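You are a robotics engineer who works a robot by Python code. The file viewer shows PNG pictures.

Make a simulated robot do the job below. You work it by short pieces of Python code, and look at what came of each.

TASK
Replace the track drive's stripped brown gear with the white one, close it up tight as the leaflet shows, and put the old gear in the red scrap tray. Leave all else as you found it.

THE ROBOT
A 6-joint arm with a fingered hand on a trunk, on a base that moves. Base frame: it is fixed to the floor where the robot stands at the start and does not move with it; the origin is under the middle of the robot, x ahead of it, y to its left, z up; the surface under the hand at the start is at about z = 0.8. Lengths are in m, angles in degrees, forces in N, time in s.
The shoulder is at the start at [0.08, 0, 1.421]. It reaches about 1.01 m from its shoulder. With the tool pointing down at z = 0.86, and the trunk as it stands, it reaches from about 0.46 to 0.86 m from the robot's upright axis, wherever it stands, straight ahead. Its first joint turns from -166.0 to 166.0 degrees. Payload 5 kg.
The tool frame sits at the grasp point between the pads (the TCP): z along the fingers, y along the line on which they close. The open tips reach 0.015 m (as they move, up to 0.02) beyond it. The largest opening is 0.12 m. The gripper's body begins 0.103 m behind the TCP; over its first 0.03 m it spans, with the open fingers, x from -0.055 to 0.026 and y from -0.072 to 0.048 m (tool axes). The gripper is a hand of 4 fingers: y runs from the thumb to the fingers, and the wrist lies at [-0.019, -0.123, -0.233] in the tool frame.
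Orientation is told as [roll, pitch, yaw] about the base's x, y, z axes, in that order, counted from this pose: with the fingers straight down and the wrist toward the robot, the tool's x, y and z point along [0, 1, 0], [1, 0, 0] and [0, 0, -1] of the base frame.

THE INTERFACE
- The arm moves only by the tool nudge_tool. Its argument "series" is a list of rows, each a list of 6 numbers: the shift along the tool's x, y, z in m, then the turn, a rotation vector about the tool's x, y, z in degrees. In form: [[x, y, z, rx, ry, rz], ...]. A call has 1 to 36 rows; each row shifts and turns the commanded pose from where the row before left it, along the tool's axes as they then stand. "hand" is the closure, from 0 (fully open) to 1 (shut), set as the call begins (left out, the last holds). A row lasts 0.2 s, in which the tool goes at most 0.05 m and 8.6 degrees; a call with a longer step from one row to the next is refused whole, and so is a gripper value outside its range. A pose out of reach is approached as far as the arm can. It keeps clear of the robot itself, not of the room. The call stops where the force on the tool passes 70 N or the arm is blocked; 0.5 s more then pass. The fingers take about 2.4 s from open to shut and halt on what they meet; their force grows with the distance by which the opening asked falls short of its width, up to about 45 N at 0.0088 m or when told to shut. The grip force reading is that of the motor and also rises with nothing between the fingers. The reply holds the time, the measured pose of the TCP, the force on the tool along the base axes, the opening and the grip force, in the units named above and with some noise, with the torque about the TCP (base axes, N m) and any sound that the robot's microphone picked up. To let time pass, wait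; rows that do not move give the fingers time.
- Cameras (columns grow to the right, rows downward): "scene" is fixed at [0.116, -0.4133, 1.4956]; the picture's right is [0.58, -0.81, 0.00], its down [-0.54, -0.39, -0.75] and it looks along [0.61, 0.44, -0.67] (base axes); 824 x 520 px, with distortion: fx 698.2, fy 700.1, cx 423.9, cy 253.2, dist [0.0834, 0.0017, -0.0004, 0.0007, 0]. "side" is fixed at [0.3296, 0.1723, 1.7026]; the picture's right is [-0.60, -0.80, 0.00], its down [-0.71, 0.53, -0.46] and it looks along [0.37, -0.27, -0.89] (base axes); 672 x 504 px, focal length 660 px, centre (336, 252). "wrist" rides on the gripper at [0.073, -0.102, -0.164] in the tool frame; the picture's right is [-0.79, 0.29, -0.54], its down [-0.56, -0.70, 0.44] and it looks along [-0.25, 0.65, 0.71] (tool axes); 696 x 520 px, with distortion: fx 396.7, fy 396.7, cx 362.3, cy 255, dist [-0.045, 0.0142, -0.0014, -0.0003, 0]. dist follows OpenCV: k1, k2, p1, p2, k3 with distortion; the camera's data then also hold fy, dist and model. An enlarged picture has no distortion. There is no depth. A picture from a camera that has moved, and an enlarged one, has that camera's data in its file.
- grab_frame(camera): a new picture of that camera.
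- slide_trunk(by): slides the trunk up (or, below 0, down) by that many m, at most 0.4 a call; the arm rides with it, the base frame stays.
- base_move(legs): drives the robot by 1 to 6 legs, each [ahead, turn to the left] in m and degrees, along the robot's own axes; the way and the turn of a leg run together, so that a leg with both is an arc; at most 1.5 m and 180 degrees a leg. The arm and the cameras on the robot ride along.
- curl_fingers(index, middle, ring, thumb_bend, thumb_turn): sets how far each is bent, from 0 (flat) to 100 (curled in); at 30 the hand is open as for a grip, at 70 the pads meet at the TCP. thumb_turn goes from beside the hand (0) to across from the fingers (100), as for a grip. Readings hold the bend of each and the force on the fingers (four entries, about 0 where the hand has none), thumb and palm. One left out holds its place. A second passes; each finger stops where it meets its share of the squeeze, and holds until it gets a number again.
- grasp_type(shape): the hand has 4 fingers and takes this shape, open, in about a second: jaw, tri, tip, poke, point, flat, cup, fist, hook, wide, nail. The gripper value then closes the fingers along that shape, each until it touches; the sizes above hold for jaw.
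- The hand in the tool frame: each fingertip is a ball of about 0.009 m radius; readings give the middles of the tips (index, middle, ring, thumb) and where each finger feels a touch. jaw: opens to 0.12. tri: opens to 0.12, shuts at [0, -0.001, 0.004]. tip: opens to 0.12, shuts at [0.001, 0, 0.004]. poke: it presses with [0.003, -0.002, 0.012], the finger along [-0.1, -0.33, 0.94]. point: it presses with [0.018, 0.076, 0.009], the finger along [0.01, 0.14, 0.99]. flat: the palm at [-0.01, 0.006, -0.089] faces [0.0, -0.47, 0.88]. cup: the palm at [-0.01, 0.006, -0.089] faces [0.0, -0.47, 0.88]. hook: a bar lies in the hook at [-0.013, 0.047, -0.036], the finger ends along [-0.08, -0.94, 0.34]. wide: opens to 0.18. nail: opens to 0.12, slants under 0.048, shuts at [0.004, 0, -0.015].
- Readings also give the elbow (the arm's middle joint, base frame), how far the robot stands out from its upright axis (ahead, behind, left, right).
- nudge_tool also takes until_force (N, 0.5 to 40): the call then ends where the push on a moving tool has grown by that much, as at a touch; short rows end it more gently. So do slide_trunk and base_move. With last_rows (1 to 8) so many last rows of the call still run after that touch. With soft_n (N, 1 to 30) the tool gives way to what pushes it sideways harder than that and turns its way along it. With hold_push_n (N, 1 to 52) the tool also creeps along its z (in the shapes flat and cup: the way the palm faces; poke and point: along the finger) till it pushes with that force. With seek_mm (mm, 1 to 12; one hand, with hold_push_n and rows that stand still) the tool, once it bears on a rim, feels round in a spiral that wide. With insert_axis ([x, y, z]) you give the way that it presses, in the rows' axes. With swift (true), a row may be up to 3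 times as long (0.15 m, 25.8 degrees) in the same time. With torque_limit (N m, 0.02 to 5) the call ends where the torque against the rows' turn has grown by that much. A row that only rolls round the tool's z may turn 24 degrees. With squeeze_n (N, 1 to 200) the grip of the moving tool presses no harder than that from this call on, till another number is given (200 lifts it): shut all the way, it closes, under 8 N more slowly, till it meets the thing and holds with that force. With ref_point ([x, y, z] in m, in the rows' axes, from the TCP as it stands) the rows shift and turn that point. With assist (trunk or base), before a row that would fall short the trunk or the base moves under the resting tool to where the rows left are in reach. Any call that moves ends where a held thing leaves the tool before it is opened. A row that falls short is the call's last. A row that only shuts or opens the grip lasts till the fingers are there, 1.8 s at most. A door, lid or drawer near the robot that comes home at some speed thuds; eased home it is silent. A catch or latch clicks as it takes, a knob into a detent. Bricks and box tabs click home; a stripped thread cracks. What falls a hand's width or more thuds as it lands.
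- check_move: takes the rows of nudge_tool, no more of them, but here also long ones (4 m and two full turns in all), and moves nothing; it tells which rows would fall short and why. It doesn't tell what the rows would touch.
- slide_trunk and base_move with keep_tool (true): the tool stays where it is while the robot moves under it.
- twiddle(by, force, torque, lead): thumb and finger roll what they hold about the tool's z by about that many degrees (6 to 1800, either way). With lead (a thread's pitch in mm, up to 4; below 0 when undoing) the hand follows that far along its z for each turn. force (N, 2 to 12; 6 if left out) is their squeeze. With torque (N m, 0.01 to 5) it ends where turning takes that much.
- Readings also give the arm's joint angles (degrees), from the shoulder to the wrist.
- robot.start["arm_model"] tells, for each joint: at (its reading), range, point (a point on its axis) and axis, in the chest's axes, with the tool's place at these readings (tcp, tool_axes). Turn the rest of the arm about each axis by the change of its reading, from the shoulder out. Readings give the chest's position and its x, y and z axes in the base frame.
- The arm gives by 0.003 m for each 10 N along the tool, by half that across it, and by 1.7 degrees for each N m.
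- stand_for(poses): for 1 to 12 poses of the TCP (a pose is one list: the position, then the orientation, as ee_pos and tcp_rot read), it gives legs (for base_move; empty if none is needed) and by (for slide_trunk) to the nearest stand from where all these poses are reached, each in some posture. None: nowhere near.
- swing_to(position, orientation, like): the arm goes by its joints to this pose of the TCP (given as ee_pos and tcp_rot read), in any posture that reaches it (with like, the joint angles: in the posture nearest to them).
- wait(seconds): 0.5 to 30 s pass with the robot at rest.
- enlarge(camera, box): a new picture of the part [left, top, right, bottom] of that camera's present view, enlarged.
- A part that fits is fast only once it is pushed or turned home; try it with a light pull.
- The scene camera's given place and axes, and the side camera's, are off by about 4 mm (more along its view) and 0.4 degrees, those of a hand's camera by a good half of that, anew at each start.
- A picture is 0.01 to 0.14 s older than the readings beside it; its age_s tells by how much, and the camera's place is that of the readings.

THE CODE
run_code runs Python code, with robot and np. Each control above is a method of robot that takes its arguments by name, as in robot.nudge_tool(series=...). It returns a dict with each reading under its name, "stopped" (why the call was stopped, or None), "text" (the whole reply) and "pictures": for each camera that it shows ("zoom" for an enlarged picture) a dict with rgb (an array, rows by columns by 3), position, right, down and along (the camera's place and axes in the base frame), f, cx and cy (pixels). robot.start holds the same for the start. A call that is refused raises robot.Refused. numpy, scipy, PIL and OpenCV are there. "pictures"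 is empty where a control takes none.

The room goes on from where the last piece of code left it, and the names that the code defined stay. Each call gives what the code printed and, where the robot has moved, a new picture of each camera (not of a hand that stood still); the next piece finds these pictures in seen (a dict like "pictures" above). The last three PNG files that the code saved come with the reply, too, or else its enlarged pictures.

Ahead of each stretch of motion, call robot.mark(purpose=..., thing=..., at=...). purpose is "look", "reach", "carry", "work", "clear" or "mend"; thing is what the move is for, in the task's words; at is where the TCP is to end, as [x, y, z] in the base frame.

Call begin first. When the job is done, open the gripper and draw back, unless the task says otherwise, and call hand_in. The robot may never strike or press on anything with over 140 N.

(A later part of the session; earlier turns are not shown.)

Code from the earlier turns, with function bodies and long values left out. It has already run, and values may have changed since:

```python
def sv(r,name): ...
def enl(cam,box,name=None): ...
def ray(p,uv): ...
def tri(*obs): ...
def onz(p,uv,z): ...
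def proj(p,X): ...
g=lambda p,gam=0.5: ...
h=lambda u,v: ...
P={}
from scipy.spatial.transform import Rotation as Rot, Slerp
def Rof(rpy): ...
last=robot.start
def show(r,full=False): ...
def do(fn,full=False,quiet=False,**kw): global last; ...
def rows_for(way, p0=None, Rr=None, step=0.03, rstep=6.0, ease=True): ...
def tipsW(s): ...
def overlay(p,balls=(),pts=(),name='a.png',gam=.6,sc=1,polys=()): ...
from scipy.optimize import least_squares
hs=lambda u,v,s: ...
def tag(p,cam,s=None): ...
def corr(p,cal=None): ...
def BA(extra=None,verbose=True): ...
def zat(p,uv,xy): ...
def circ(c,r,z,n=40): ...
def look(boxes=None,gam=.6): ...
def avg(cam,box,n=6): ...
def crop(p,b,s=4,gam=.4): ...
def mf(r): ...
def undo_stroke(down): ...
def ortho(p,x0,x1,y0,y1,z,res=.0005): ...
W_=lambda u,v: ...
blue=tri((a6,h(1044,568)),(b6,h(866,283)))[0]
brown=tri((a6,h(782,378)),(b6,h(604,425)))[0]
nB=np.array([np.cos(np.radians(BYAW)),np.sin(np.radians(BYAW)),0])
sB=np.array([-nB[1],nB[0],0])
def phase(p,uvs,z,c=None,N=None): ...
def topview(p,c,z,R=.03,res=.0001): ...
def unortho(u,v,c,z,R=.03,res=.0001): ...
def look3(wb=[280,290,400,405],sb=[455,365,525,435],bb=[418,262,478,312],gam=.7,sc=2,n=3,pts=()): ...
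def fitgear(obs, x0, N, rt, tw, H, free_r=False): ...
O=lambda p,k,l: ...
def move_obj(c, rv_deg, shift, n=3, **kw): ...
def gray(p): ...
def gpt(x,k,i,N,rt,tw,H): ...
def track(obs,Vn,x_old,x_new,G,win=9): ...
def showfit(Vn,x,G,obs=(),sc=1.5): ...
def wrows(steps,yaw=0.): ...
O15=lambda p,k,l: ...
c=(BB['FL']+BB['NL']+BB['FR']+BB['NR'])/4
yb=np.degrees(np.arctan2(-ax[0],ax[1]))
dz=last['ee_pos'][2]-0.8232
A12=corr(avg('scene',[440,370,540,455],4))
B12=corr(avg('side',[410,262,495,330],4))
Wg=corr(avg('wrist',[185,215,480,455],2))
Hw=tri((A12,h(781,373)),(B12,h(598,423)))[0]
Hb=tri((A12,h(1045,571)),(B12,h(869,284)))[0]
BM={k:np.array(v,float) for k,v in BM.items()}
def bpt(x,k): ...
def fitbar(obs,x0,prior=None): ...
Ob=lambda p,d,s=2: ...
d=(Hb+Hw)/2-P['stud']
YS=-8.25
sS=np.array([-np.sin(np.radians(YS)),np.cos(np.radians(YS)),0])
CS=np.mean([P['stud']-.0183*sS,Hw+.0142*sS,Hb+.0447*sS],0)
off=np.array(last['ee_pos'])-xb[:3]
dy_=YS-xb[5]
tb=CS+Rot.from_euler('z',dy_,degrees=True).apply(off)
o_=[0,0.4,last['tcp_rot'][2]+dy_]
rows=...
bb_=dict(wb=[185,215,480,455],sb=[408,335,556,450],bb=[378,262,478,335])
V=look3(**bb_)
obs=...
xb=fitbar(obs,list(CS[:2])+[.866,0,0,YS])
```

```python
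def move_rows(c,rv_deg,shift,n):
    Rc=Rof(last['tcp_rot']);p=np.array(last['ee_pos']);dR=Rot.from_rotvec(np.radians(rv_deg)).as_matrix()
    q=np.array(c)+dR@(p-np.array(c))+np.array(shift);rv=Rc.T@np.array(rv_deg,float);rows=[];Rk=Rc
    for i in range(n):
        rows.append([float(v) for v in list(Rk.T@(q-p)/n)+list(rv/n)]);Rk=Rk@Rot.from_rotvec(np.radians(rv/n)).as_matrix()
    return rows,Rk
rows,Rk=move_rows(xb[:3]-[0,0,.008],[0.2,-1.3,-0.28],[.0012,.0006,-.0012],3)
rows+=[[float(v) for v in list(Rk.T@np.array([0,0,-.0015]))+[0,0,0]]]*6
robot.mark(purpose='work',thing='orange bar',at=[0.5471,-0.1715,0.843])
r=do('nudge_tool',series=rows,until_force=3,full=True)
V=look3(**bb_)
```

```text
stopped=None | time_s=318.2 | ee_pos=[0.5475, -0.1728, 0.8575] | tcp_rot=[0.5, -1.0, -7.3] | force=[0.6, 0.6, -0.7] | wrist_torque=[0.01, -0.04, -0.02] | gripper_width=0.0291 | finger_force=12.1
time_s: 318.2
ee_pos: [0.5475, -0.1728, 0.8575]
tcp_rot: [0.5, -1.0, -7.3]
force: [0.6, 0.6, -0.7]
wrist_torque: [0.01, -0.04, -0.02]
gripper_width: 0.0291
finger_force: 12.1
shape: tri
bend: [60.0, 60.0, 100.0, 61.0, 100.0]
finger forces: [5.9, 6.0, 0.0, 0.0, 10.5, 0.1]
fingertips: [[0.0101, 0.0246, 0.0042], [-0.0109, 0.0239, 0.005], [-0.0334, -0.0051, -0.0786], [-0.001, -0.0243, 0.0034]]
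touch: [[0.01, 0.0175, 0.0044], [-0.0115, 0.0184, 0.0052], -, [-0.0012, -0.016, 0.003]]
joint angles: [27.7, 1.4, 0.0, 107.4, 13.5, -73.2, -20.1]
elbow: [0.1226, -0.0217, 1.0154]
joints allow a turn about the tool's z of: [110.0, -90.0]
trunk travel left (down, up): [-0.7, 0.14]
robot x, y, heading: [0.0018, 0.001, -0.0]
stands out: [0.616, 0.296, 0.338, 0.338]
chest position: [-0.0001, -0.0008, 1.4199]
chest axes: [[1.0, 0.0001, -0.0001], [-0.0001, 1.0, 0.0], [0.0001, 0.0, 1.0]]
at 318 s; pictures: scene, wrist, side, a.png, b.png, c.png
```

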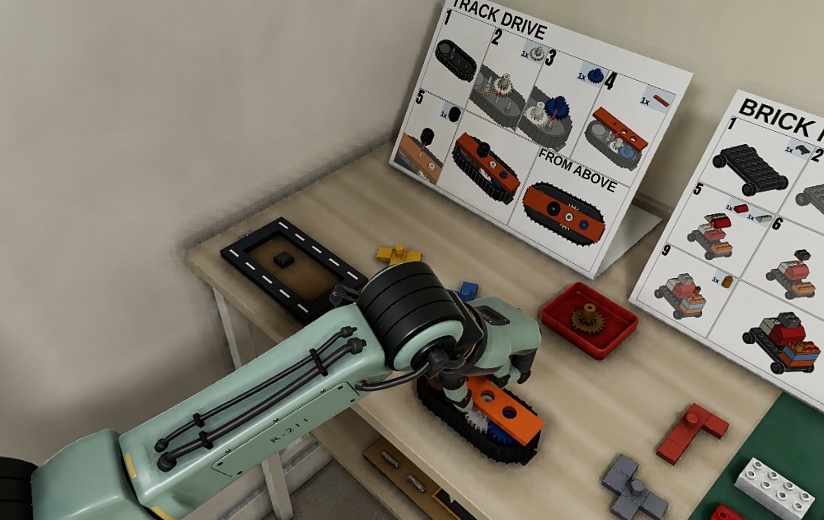

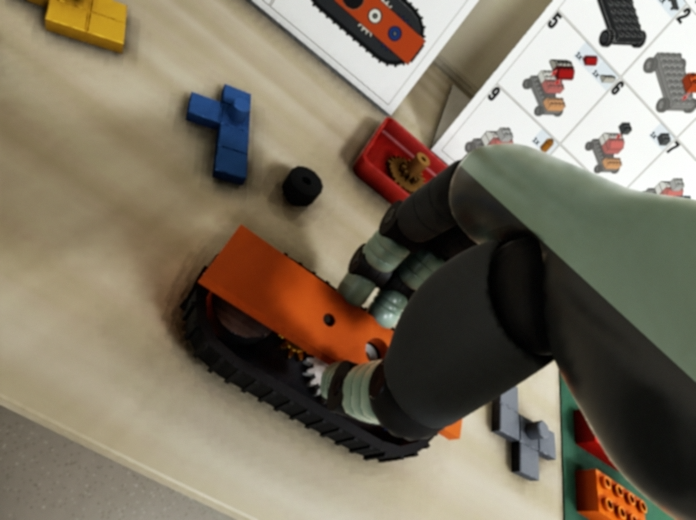

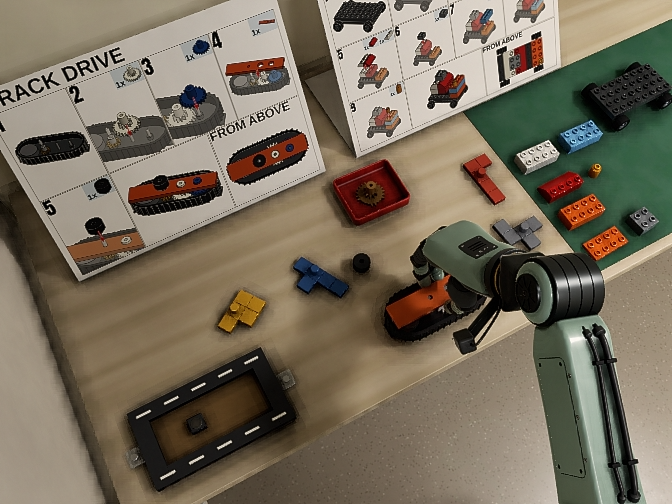

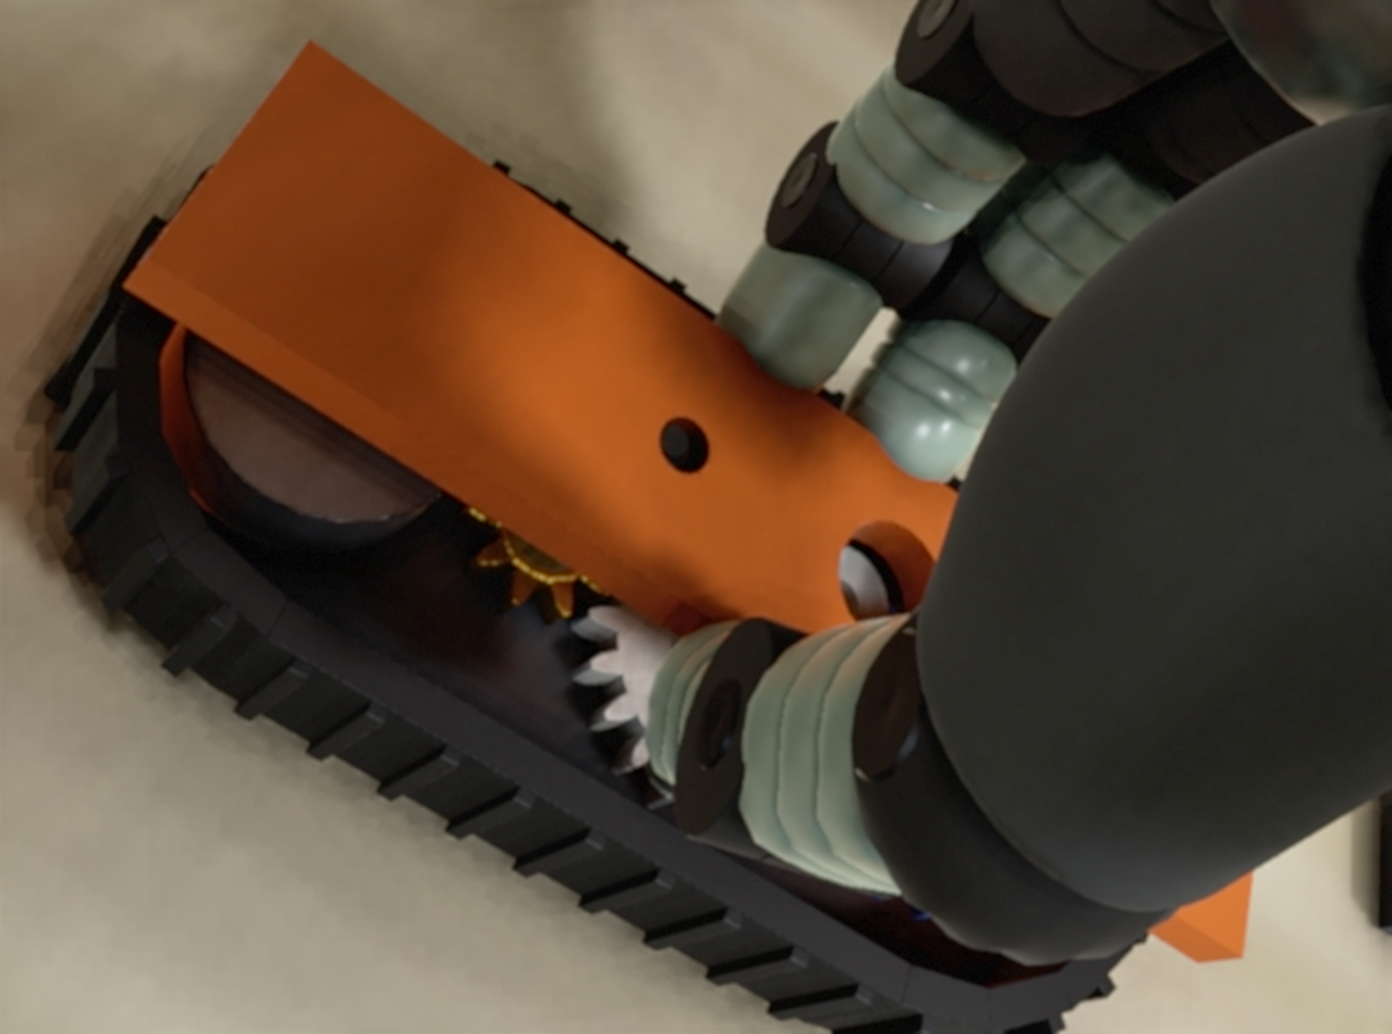

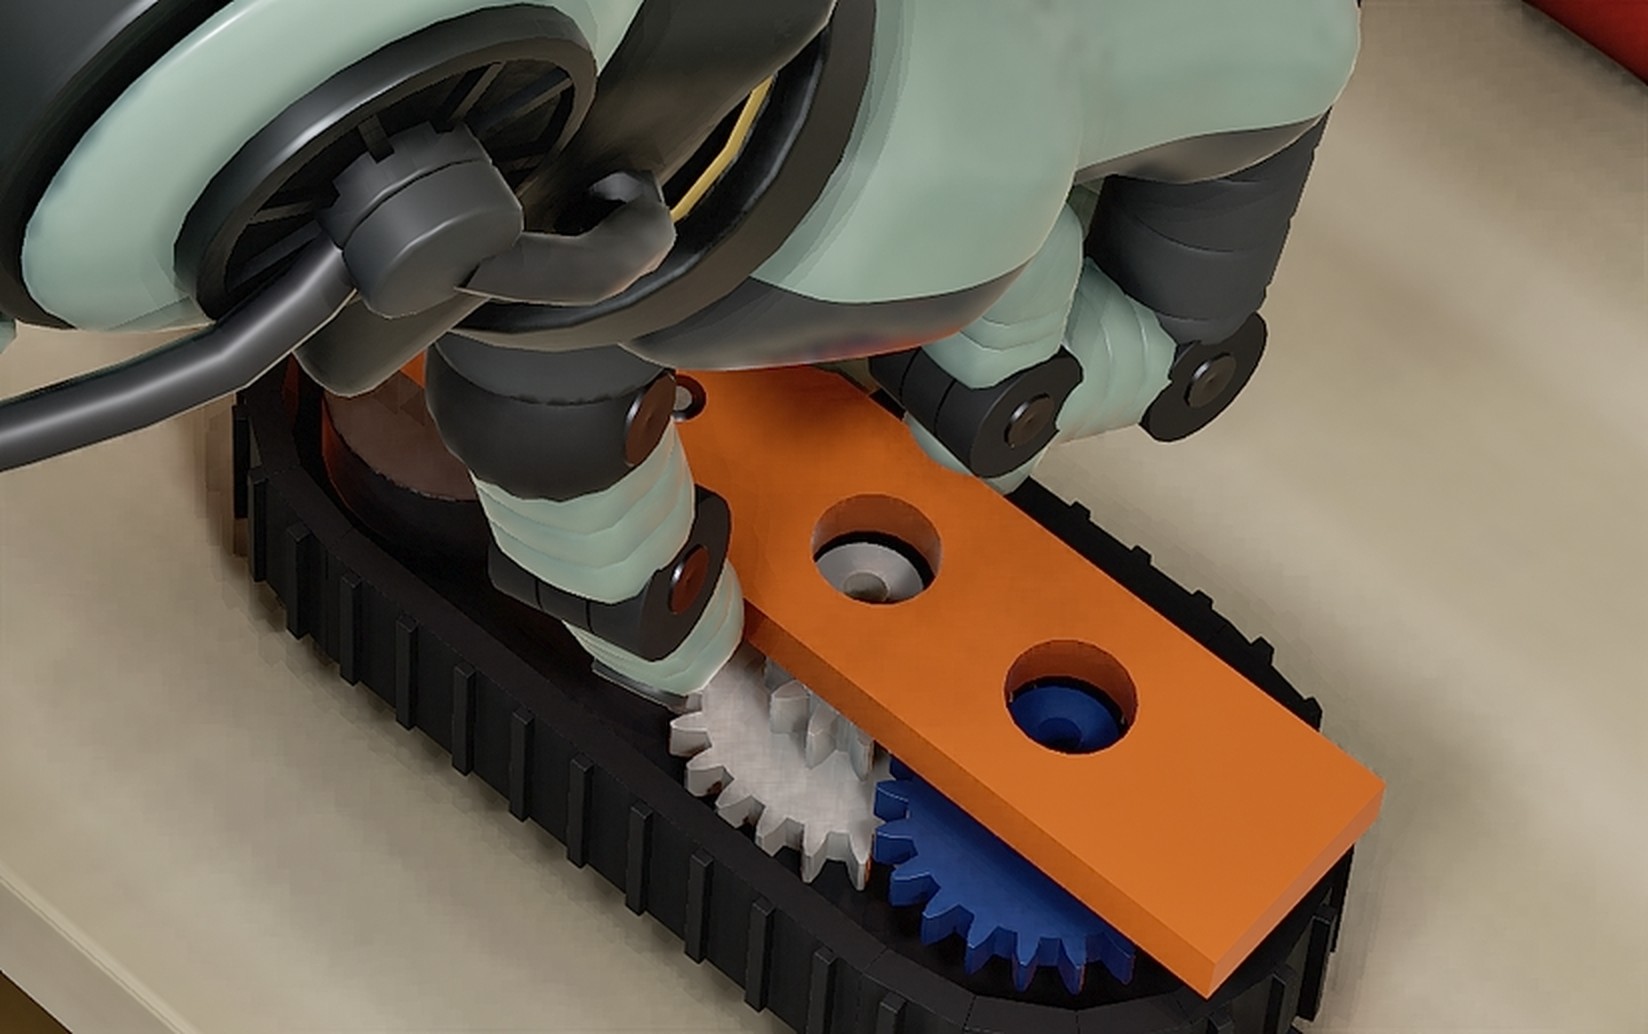

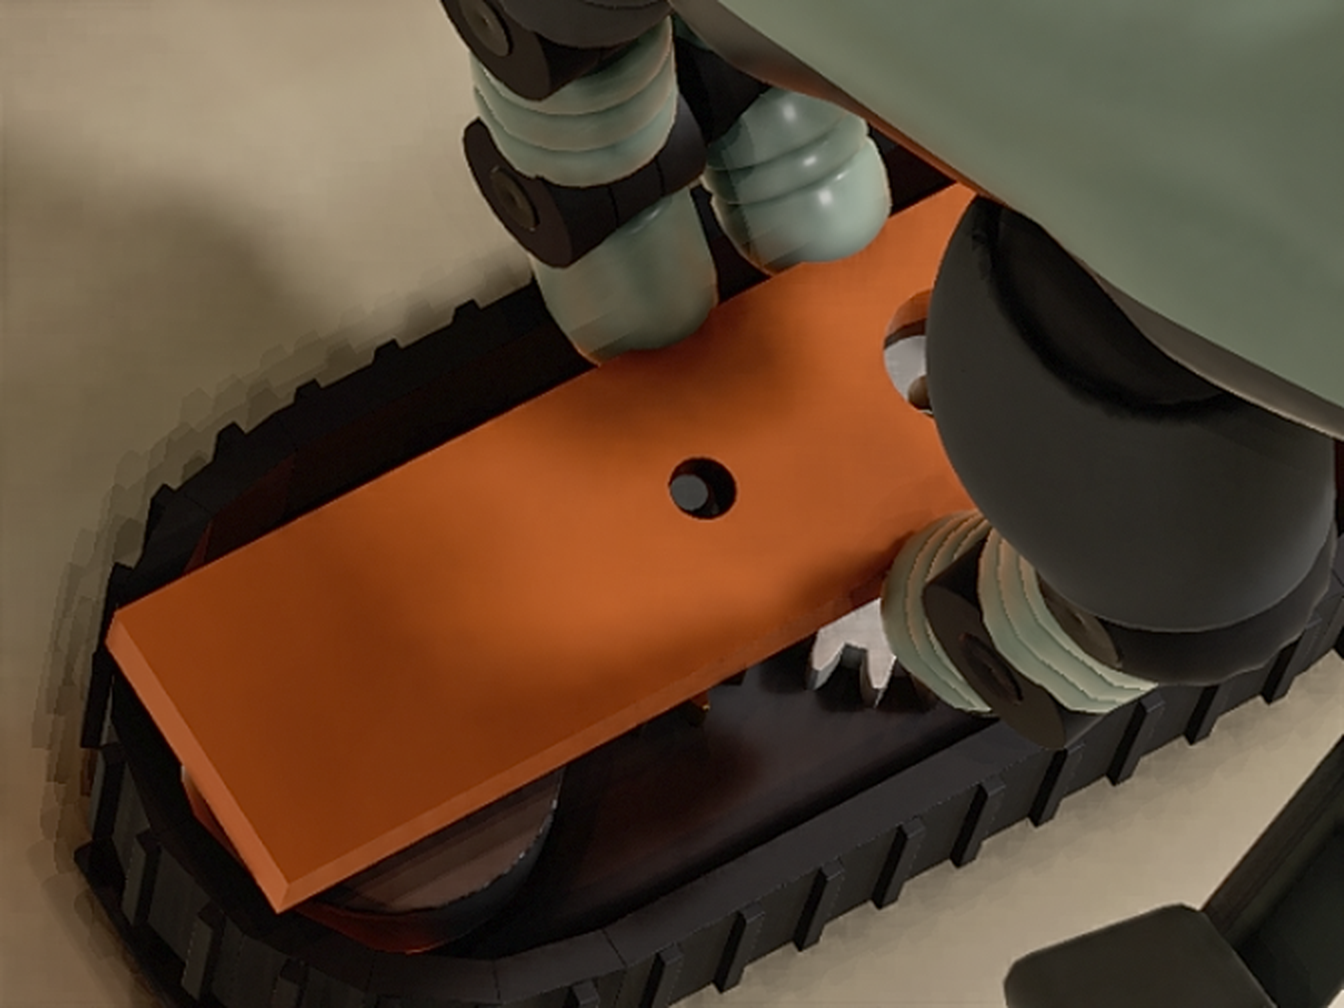

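```python
obs=Ob(V['scene'],{'h1':(876,549),'h2':(1071,697),'FR':(1385,784),'NR':(1213,961),'NRb':(1206,1000),'FRb':(1378,825),'h0':(677,397)})+Ob(V['side'],{'FL':(117,611),'NL':(288,880),'NLb':(278,912),'FLb':(107,643),'h0':(703,488)})
xb=fitbar(obs,list(CS[:2])+[.857,0,0,YS])
xw=fitbar(Ob(V['wrist'],{'FL':(309,40),'NL':(141,257),'NLb':(123,287),'h0':(684,445),'NR':(1242,957),'NRb':(1198,962)}),xb)
for k,T in (('h0',P['stud']),('h1',Hw),('h2',Hb)):
    X=bpt(xb,k)+Rot.from_euler('xyz',xb[3:],degrees=True).apply([0,0,-.008]);print(k,(X-T)*1000)
```

```text
bar centre [ 0.5474 -0.1734  0.8546] rpy [ 2.6404  0.3797 -7.2929] rms 0.196
bar centre [ 0.5473 -0.1729  0.8548] rpy [ 2.7814 -1.2892 -7.197 ] rms 0.164
h0 [-0.868  -0.4999 -6.7808]
h1 [-0.2903 -0.9895  1.6218]
h2 [ 0.1687 -0.3044  0.5151]
at 318 s; pictures: none, as the robot has not moved
```

```python
c0=bpt(xb,'h0')-[0,0,.004]
rv=-2.7*nB+0.4*sB+np.array([0,0,-1.0])
rows,Rk=move_rows(c0,rv,[.0006,.0006,-.0008],4)
r=do('nudge_tool',series=rows,full=True)
V=look3(**bb_)
```

```text
stopped=None | time_s=319.3 | ee_pos=[0.547, -0.173, 0.8572] | tcp_rot=[-2.4, -0.5, -8.3] | force=[0.3, 1.1, 0.6] | wrist_torque=[0.0, -0.01, -0.04] | gripper_width=0.0278 | finger_force=12.3
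time_s: 319.3
ee_pos: [0.547, -0.173, 0.8572]
tcp_rot: [-2.4, -0.5, -8.3]
force: [0.3, 1.1, 0.6]
wrist_torque: [0.0, -0.01, -0.04]
gripper_width: 0.0278
finger_force: 12.3
shape: tri
bend: [60.0, 60.0, 100.0, 62.0, 100.0]
finger forces: [5.6, 6.0, 0.0, 0.0, 11.1, 0.1]
fingertips: [[0.0108, 0.0239, 0.0037], [-0.0109, 0.0239, 0.005], [-0.0334, -0.0051, -0.0786], [0.0005, -0.0243, 0.0039]]
touch: [[0.0114, 0.0188, 0.004], [-0.0105, 0.0175, 0.0052], -, [0.0, -0.0162, 0.0037]]
joint angles: [25.7, 1.0, 0.0, 108.1, 9.1, -72.6, -18.0]
elbow: [0.1196, -0.0205, 1.0145]
joints allow a turn about the tool's z of: [110.0, -100.0]
trunk travel left (down, up): [-0.7, 0.14]
robot x, y, heading: [0.0018, 0.001, -0.0]
stands out: [0.616, 0.296, 0.338, 0.338]
chest position: [-0.0002, -0.0009, 1.4199]
chest axes: [[1.0, -0.0001, -0.0001], [0.0001, 1.0, 0.0], [0.0001, 0.0, 1.0]]
at 319 s; pictures: scene, wrist, side, a.png, b.png, c.png
```

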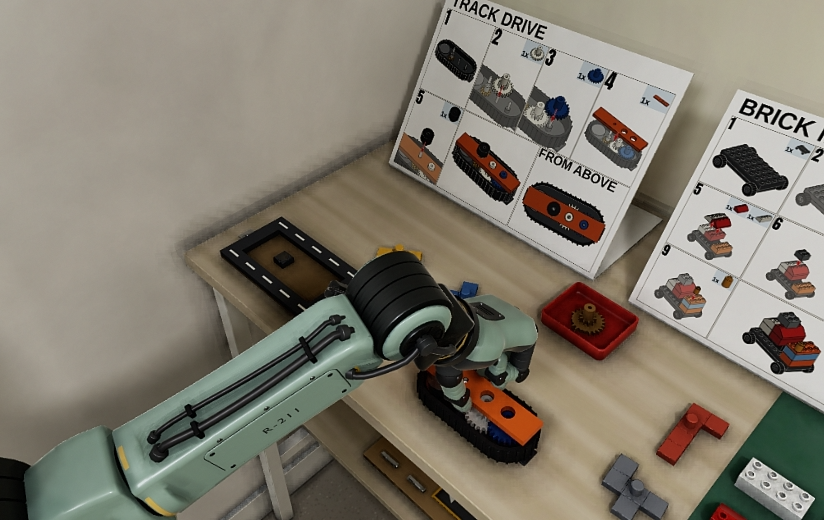

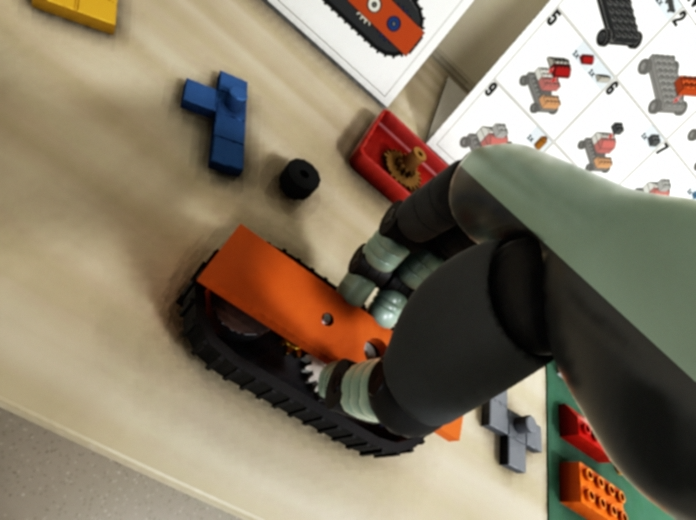

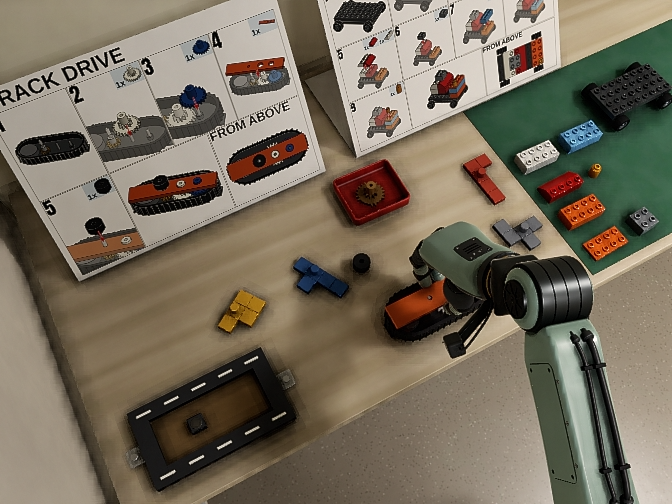

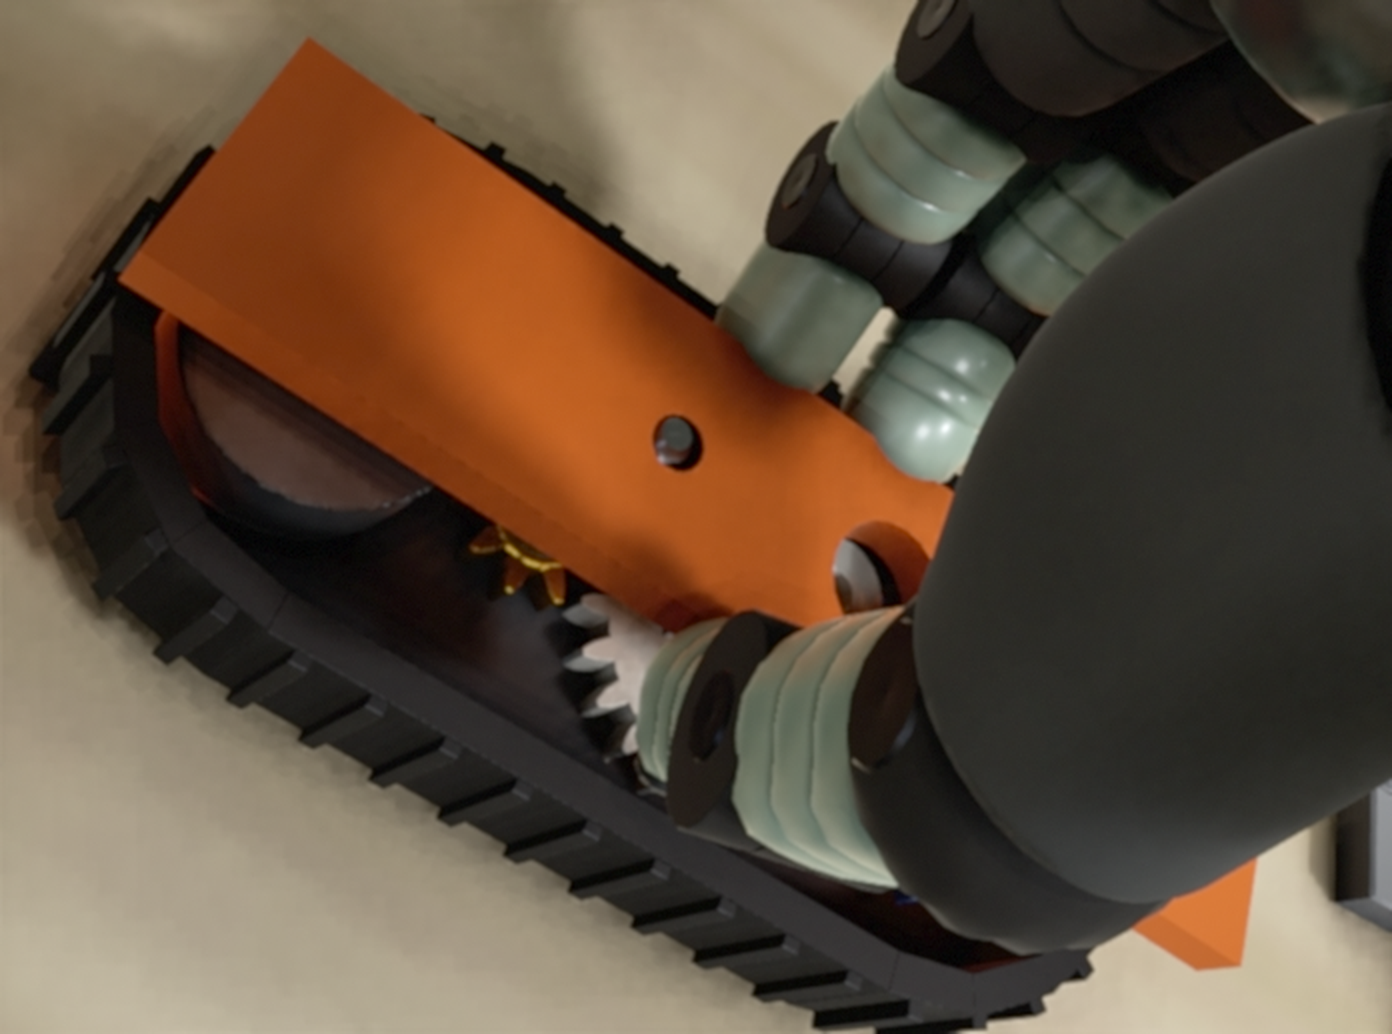

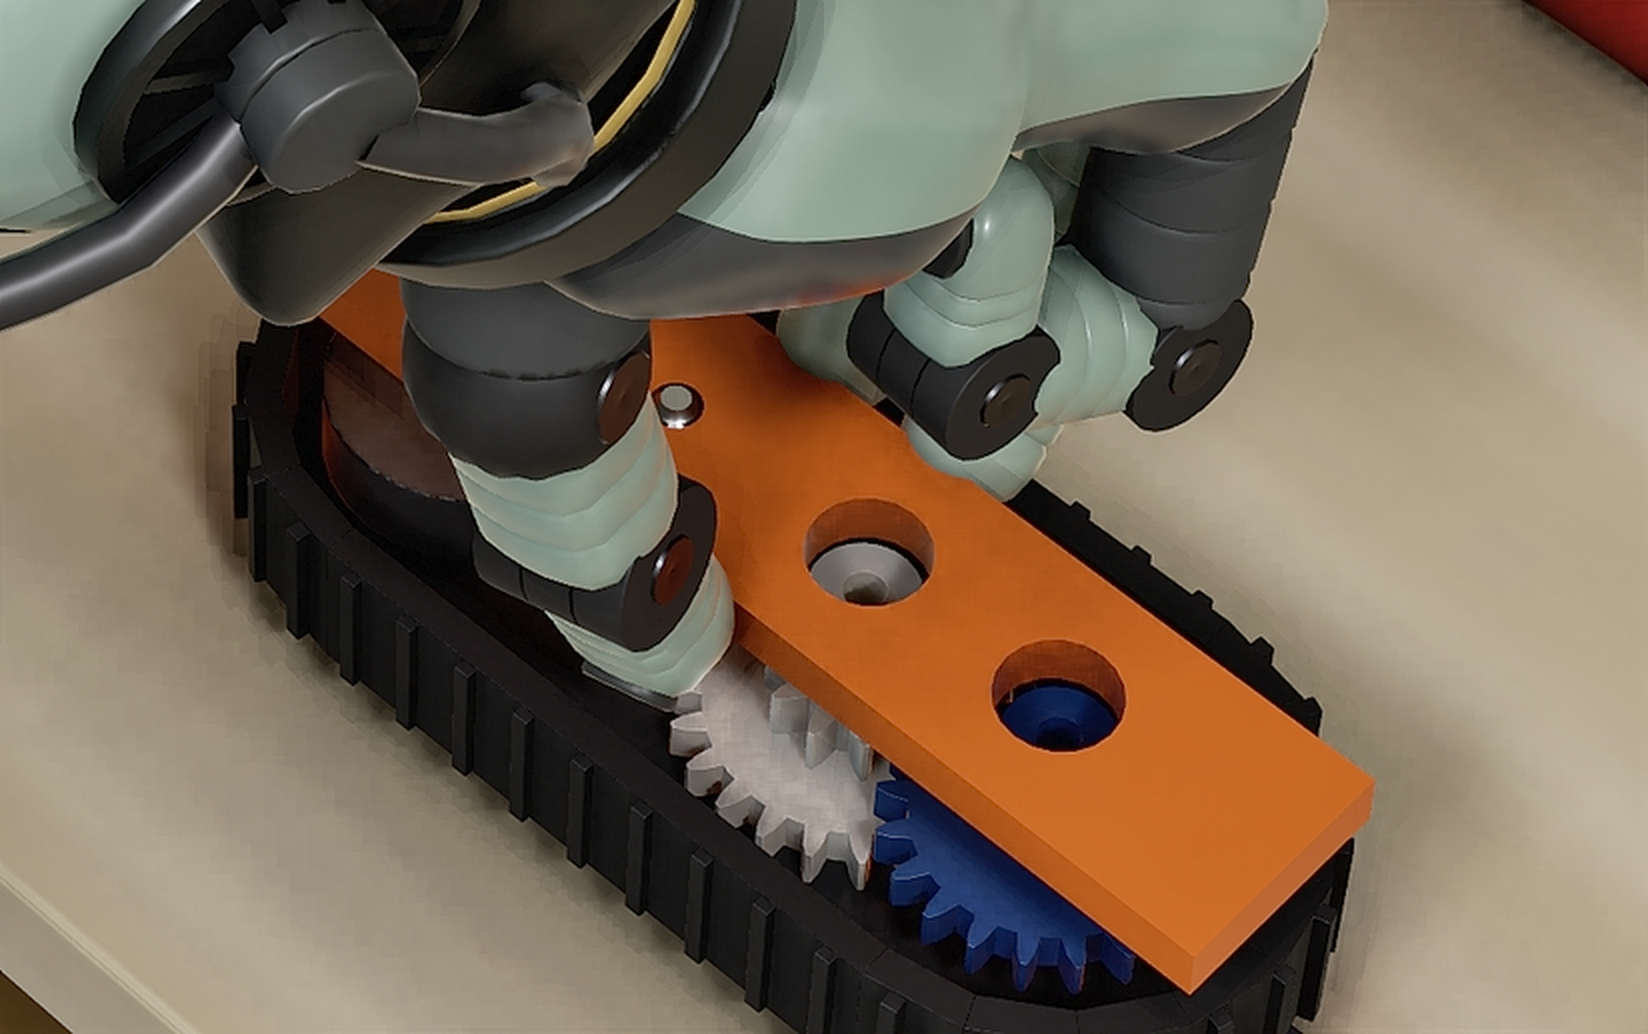

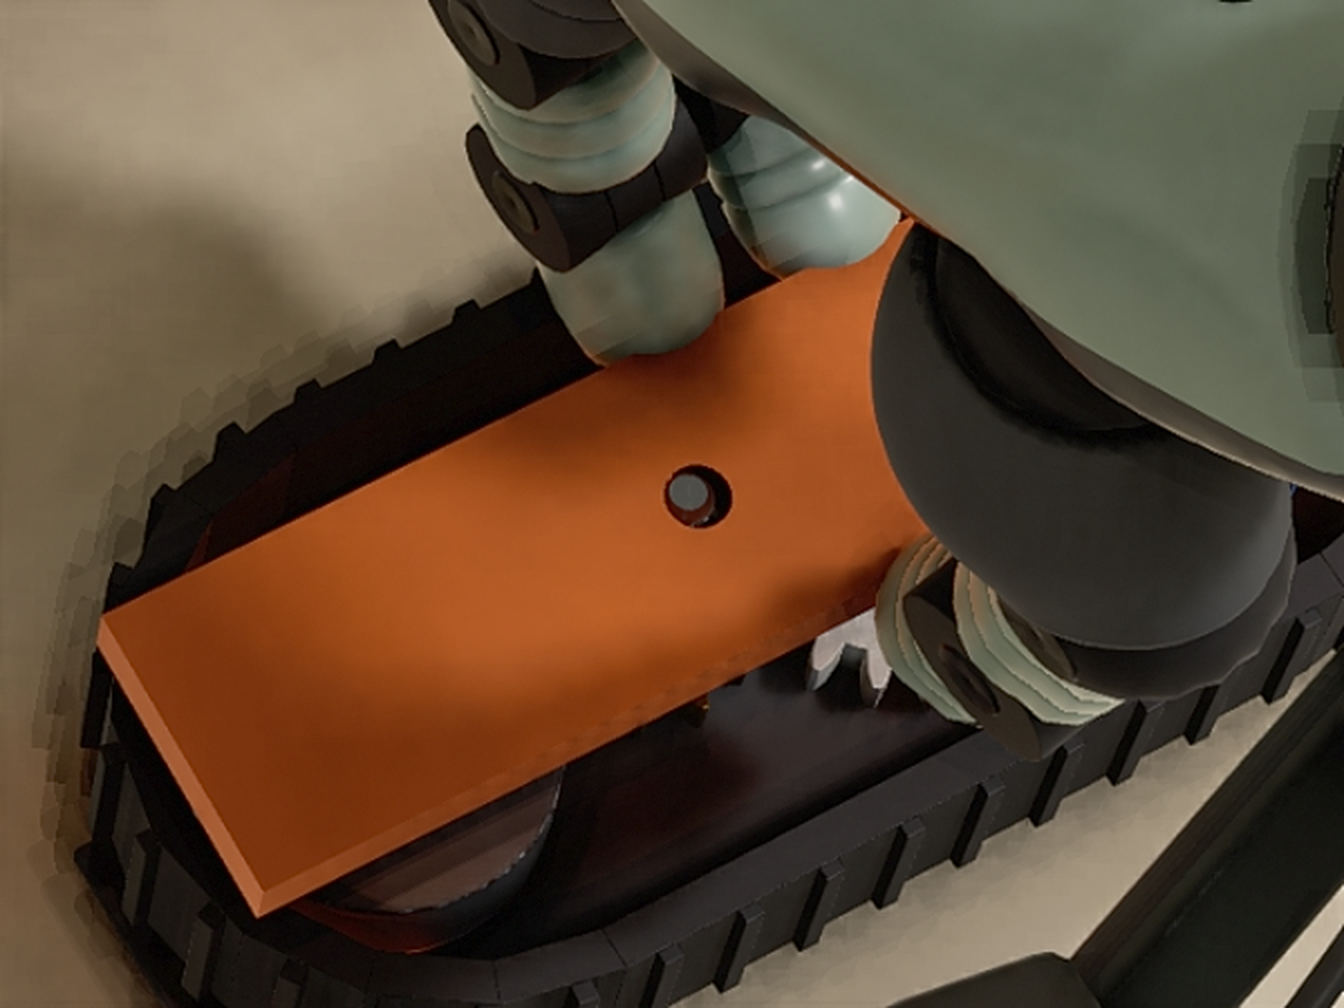

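```python
print(BM)
obs=Ob(V['scene'],{'h1':(869,552),'h2':(1058,696),'FR':(1374,781),'NR':(1193,958),'NRb':(1190,995),'FRb':(1369,821),'h0':(678,405)})+Ob(V['side'],{'FL':(103,615),'NL':(263,890),'NLb':(257,918),'FLb':(97,646),'h0':(698,496)})
xb=fitbar(obs,xb)
obs2=obs+Ob(V['wrist'],{'FL':(309,37),'NL':(138,252),'NLb':(119,281),'h0':(678,442),'NR':(1241,965),'NRb':(1197,969)})
xb2=fitbar(obs2,xb)
for k in ('h0','h1','h2'): print(k,bpt(xb,k))
print(Hw,Hb,P['stud'])
V=look3(**bb_)
```

```text
{'FL': array([0.017 , 0.0795, 0.    ]), 'NL': array([-0.017 ,  0.0795,  0.    ]), 'FR': array([ 0.017 , -0.0795,  0.    ]), 'NR': array([-0.017 , -0.0795,  0.    ]), 'h0': array([0.    , 0.0183, 0.    ]), 'h1': array([ 0.    , -0.0142,  0.    ]), 'h2': array([ 0.    , -0.0447,  0.    ]), 'FLb': array([ 0.017 ,  0.0795, -0.008 ]), 'NLb': array([-0.017 ,  0.0795, -0.008 ]), 'FRb': array([ 0.017 , -0.0795, -0.008 ]), 'NRb': array([-0.017 , -0.0795, -0.008 ])}
bar centre [ 0.547  -0.1728  0.8537] rpy [-0.6895 -0.6758 -9.109 ] rms 0.166
bar centre [ 0.547  -0.1724  0.8539] rpy [-0.2159 -0.289  -8.9722] rms 0.413
h0 [ 0.5499 -0.1547  0.8534]
h1 [ 0.5447 -0.1868  0.8538]
h2 [ 0.5399 -0.2169  0.8542]
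[ 0.5459 -0.1861  0.8443] [ 0.5415 -0.217   0.844 ] [ 0.5506 -0.1544  0.8542]
at 319 s; pictures: a.png, b.png, c.png
```

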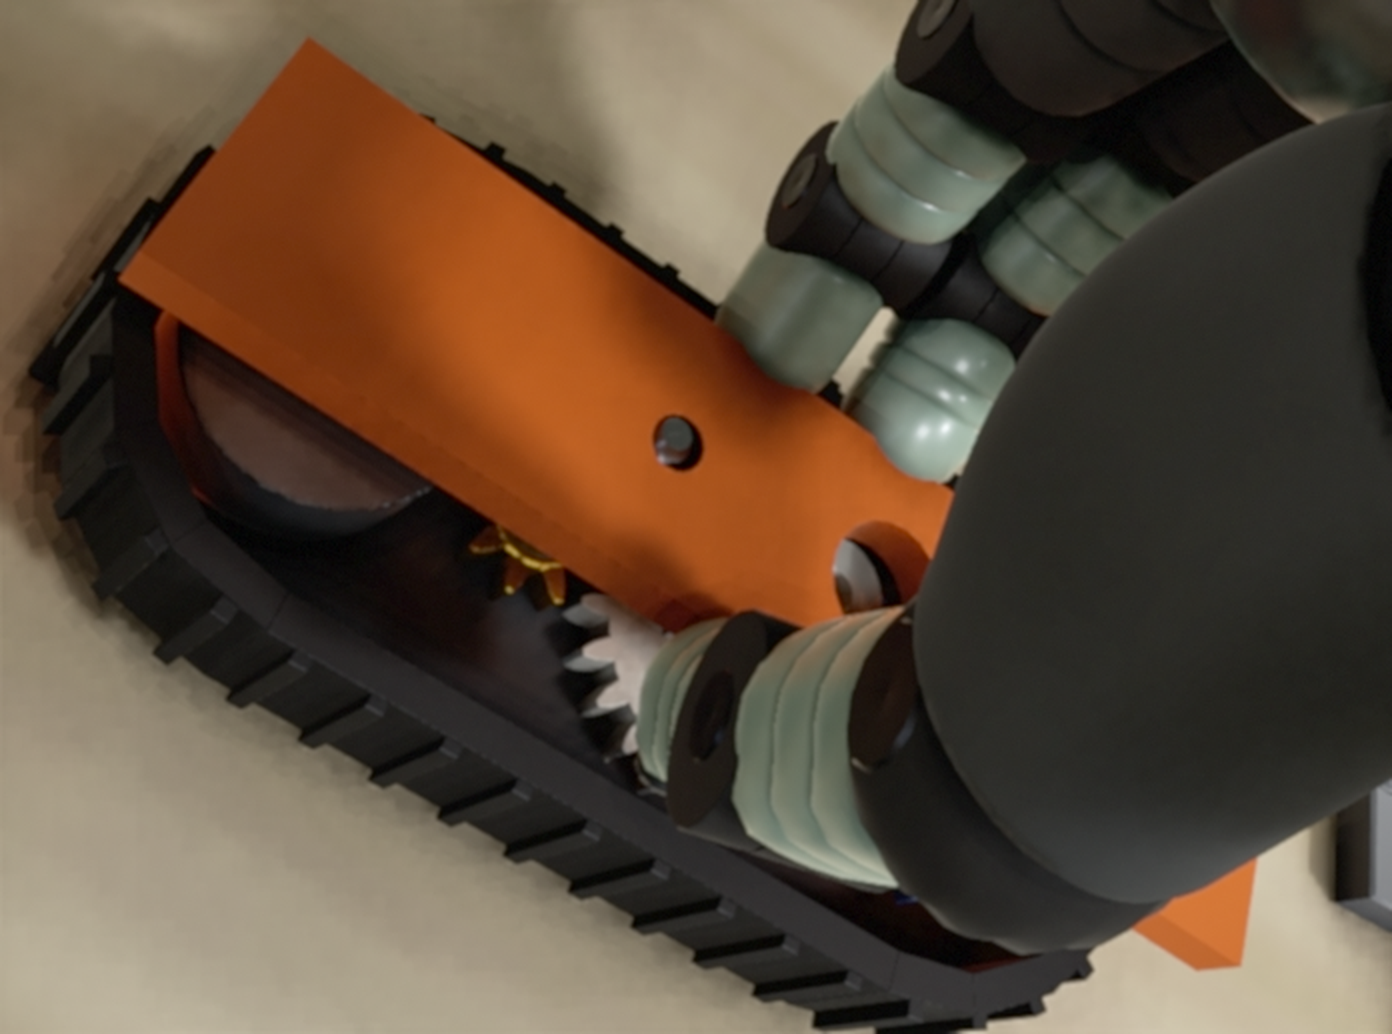

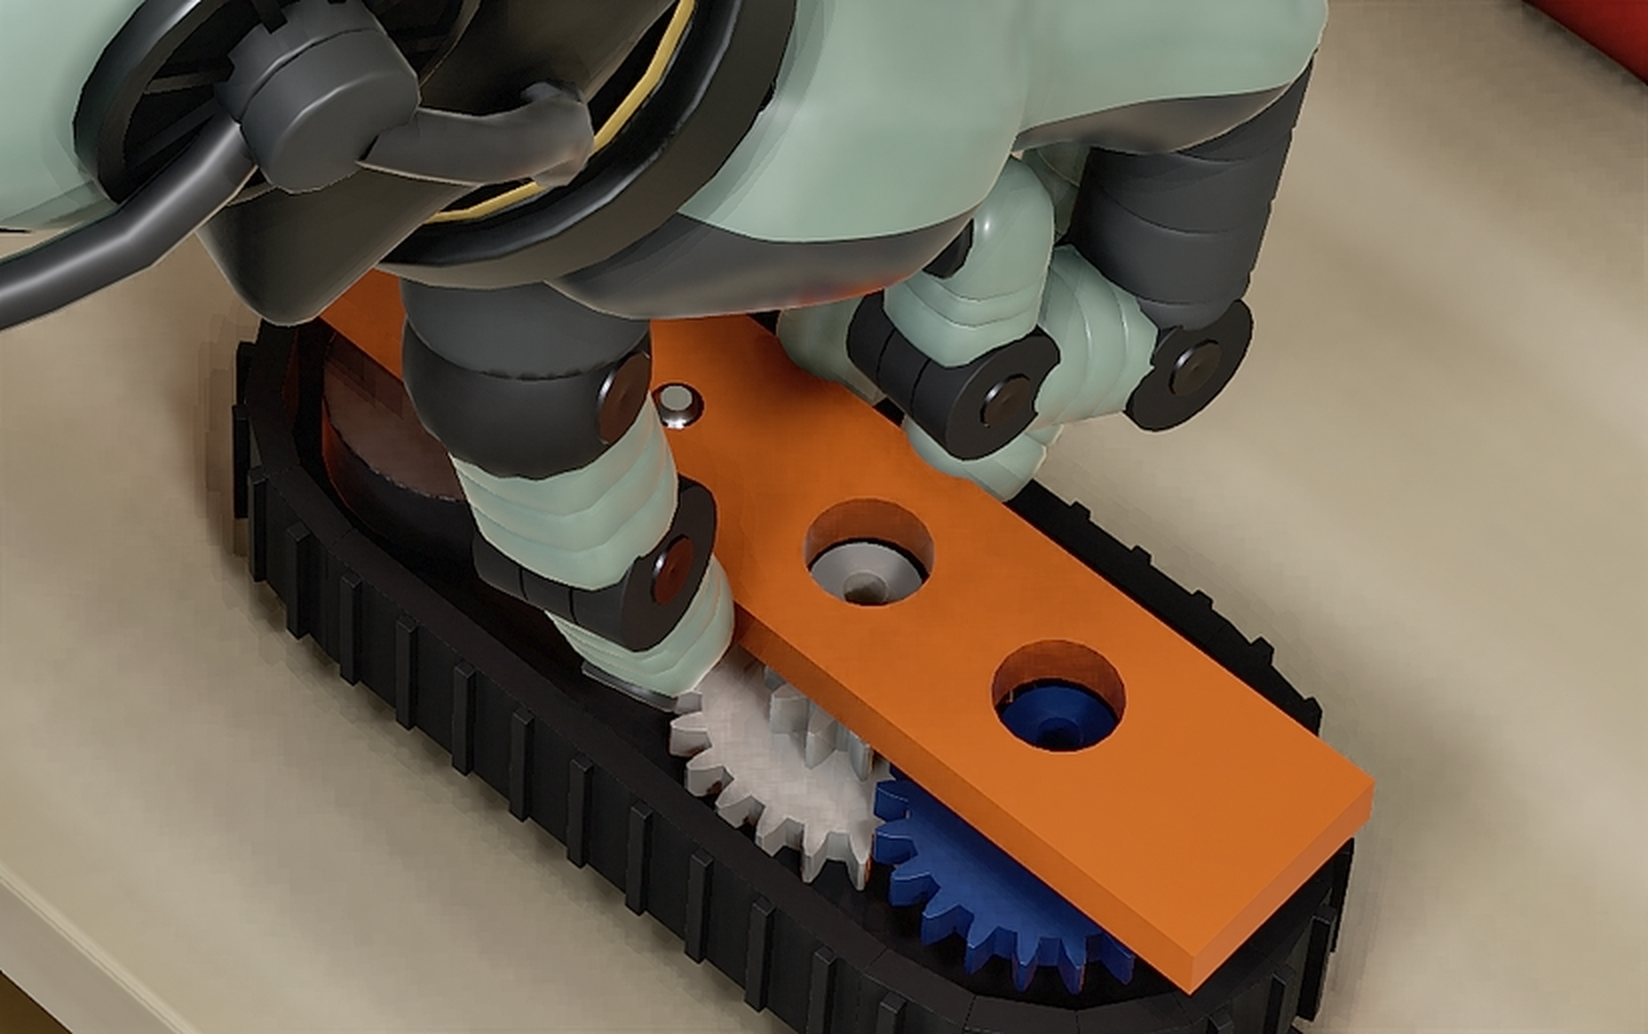

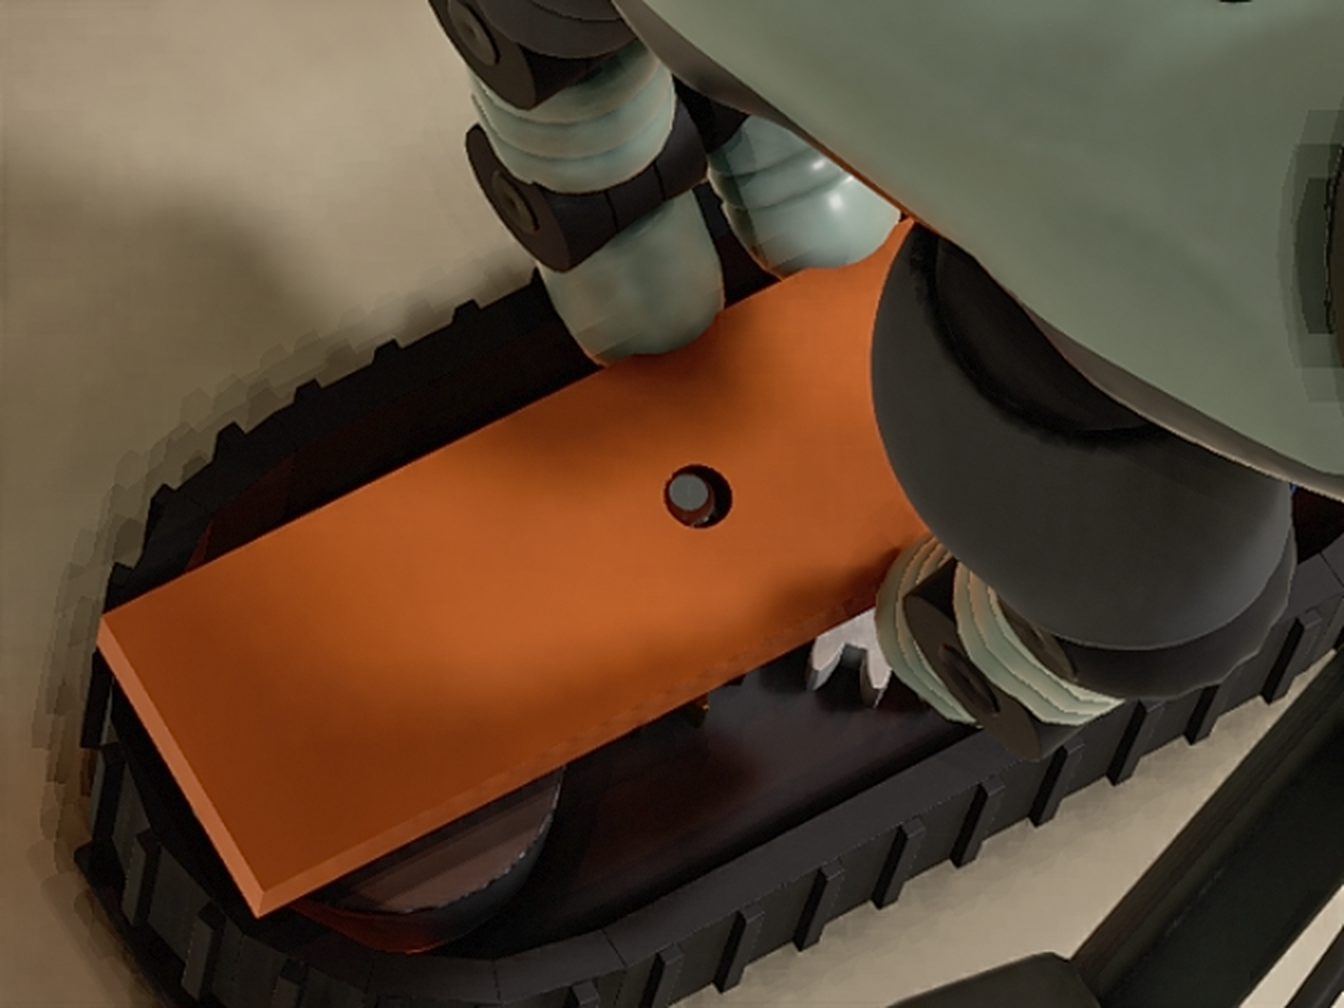

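```python
robot.mark(purpose='work',thing='orange bar onto the hubs',at=[0.548,-0.1725,0.8435])
rows,Rk=move_rows([0.547,-0.1726,0.8538],[0.2,0.3,0.8],[0.0011,0.0005,0],2)
dn=[float(v) for v in Rk.T@np.array([0,0,-0.001])]+[0,0,0]
r=do('nudge_tool',series=rows+[dn]*5,until_force=3)
V=look3(**bb_)
```

```text
stopped=None | time_s=321.0 | ee_pos=[0.5478, -0.171, 0.8518] | tcp_rot=[-1.9, -0.1, -7.3] | force=[-0.8, -0.2, 0.7] | wrist_torque=[-0.04, 0.0, 0.0] | gripper_width=0.0278 | finger_force=12.1
at 321 s; pictures: scene, wrist, side, a.png, b.png, c.png
```

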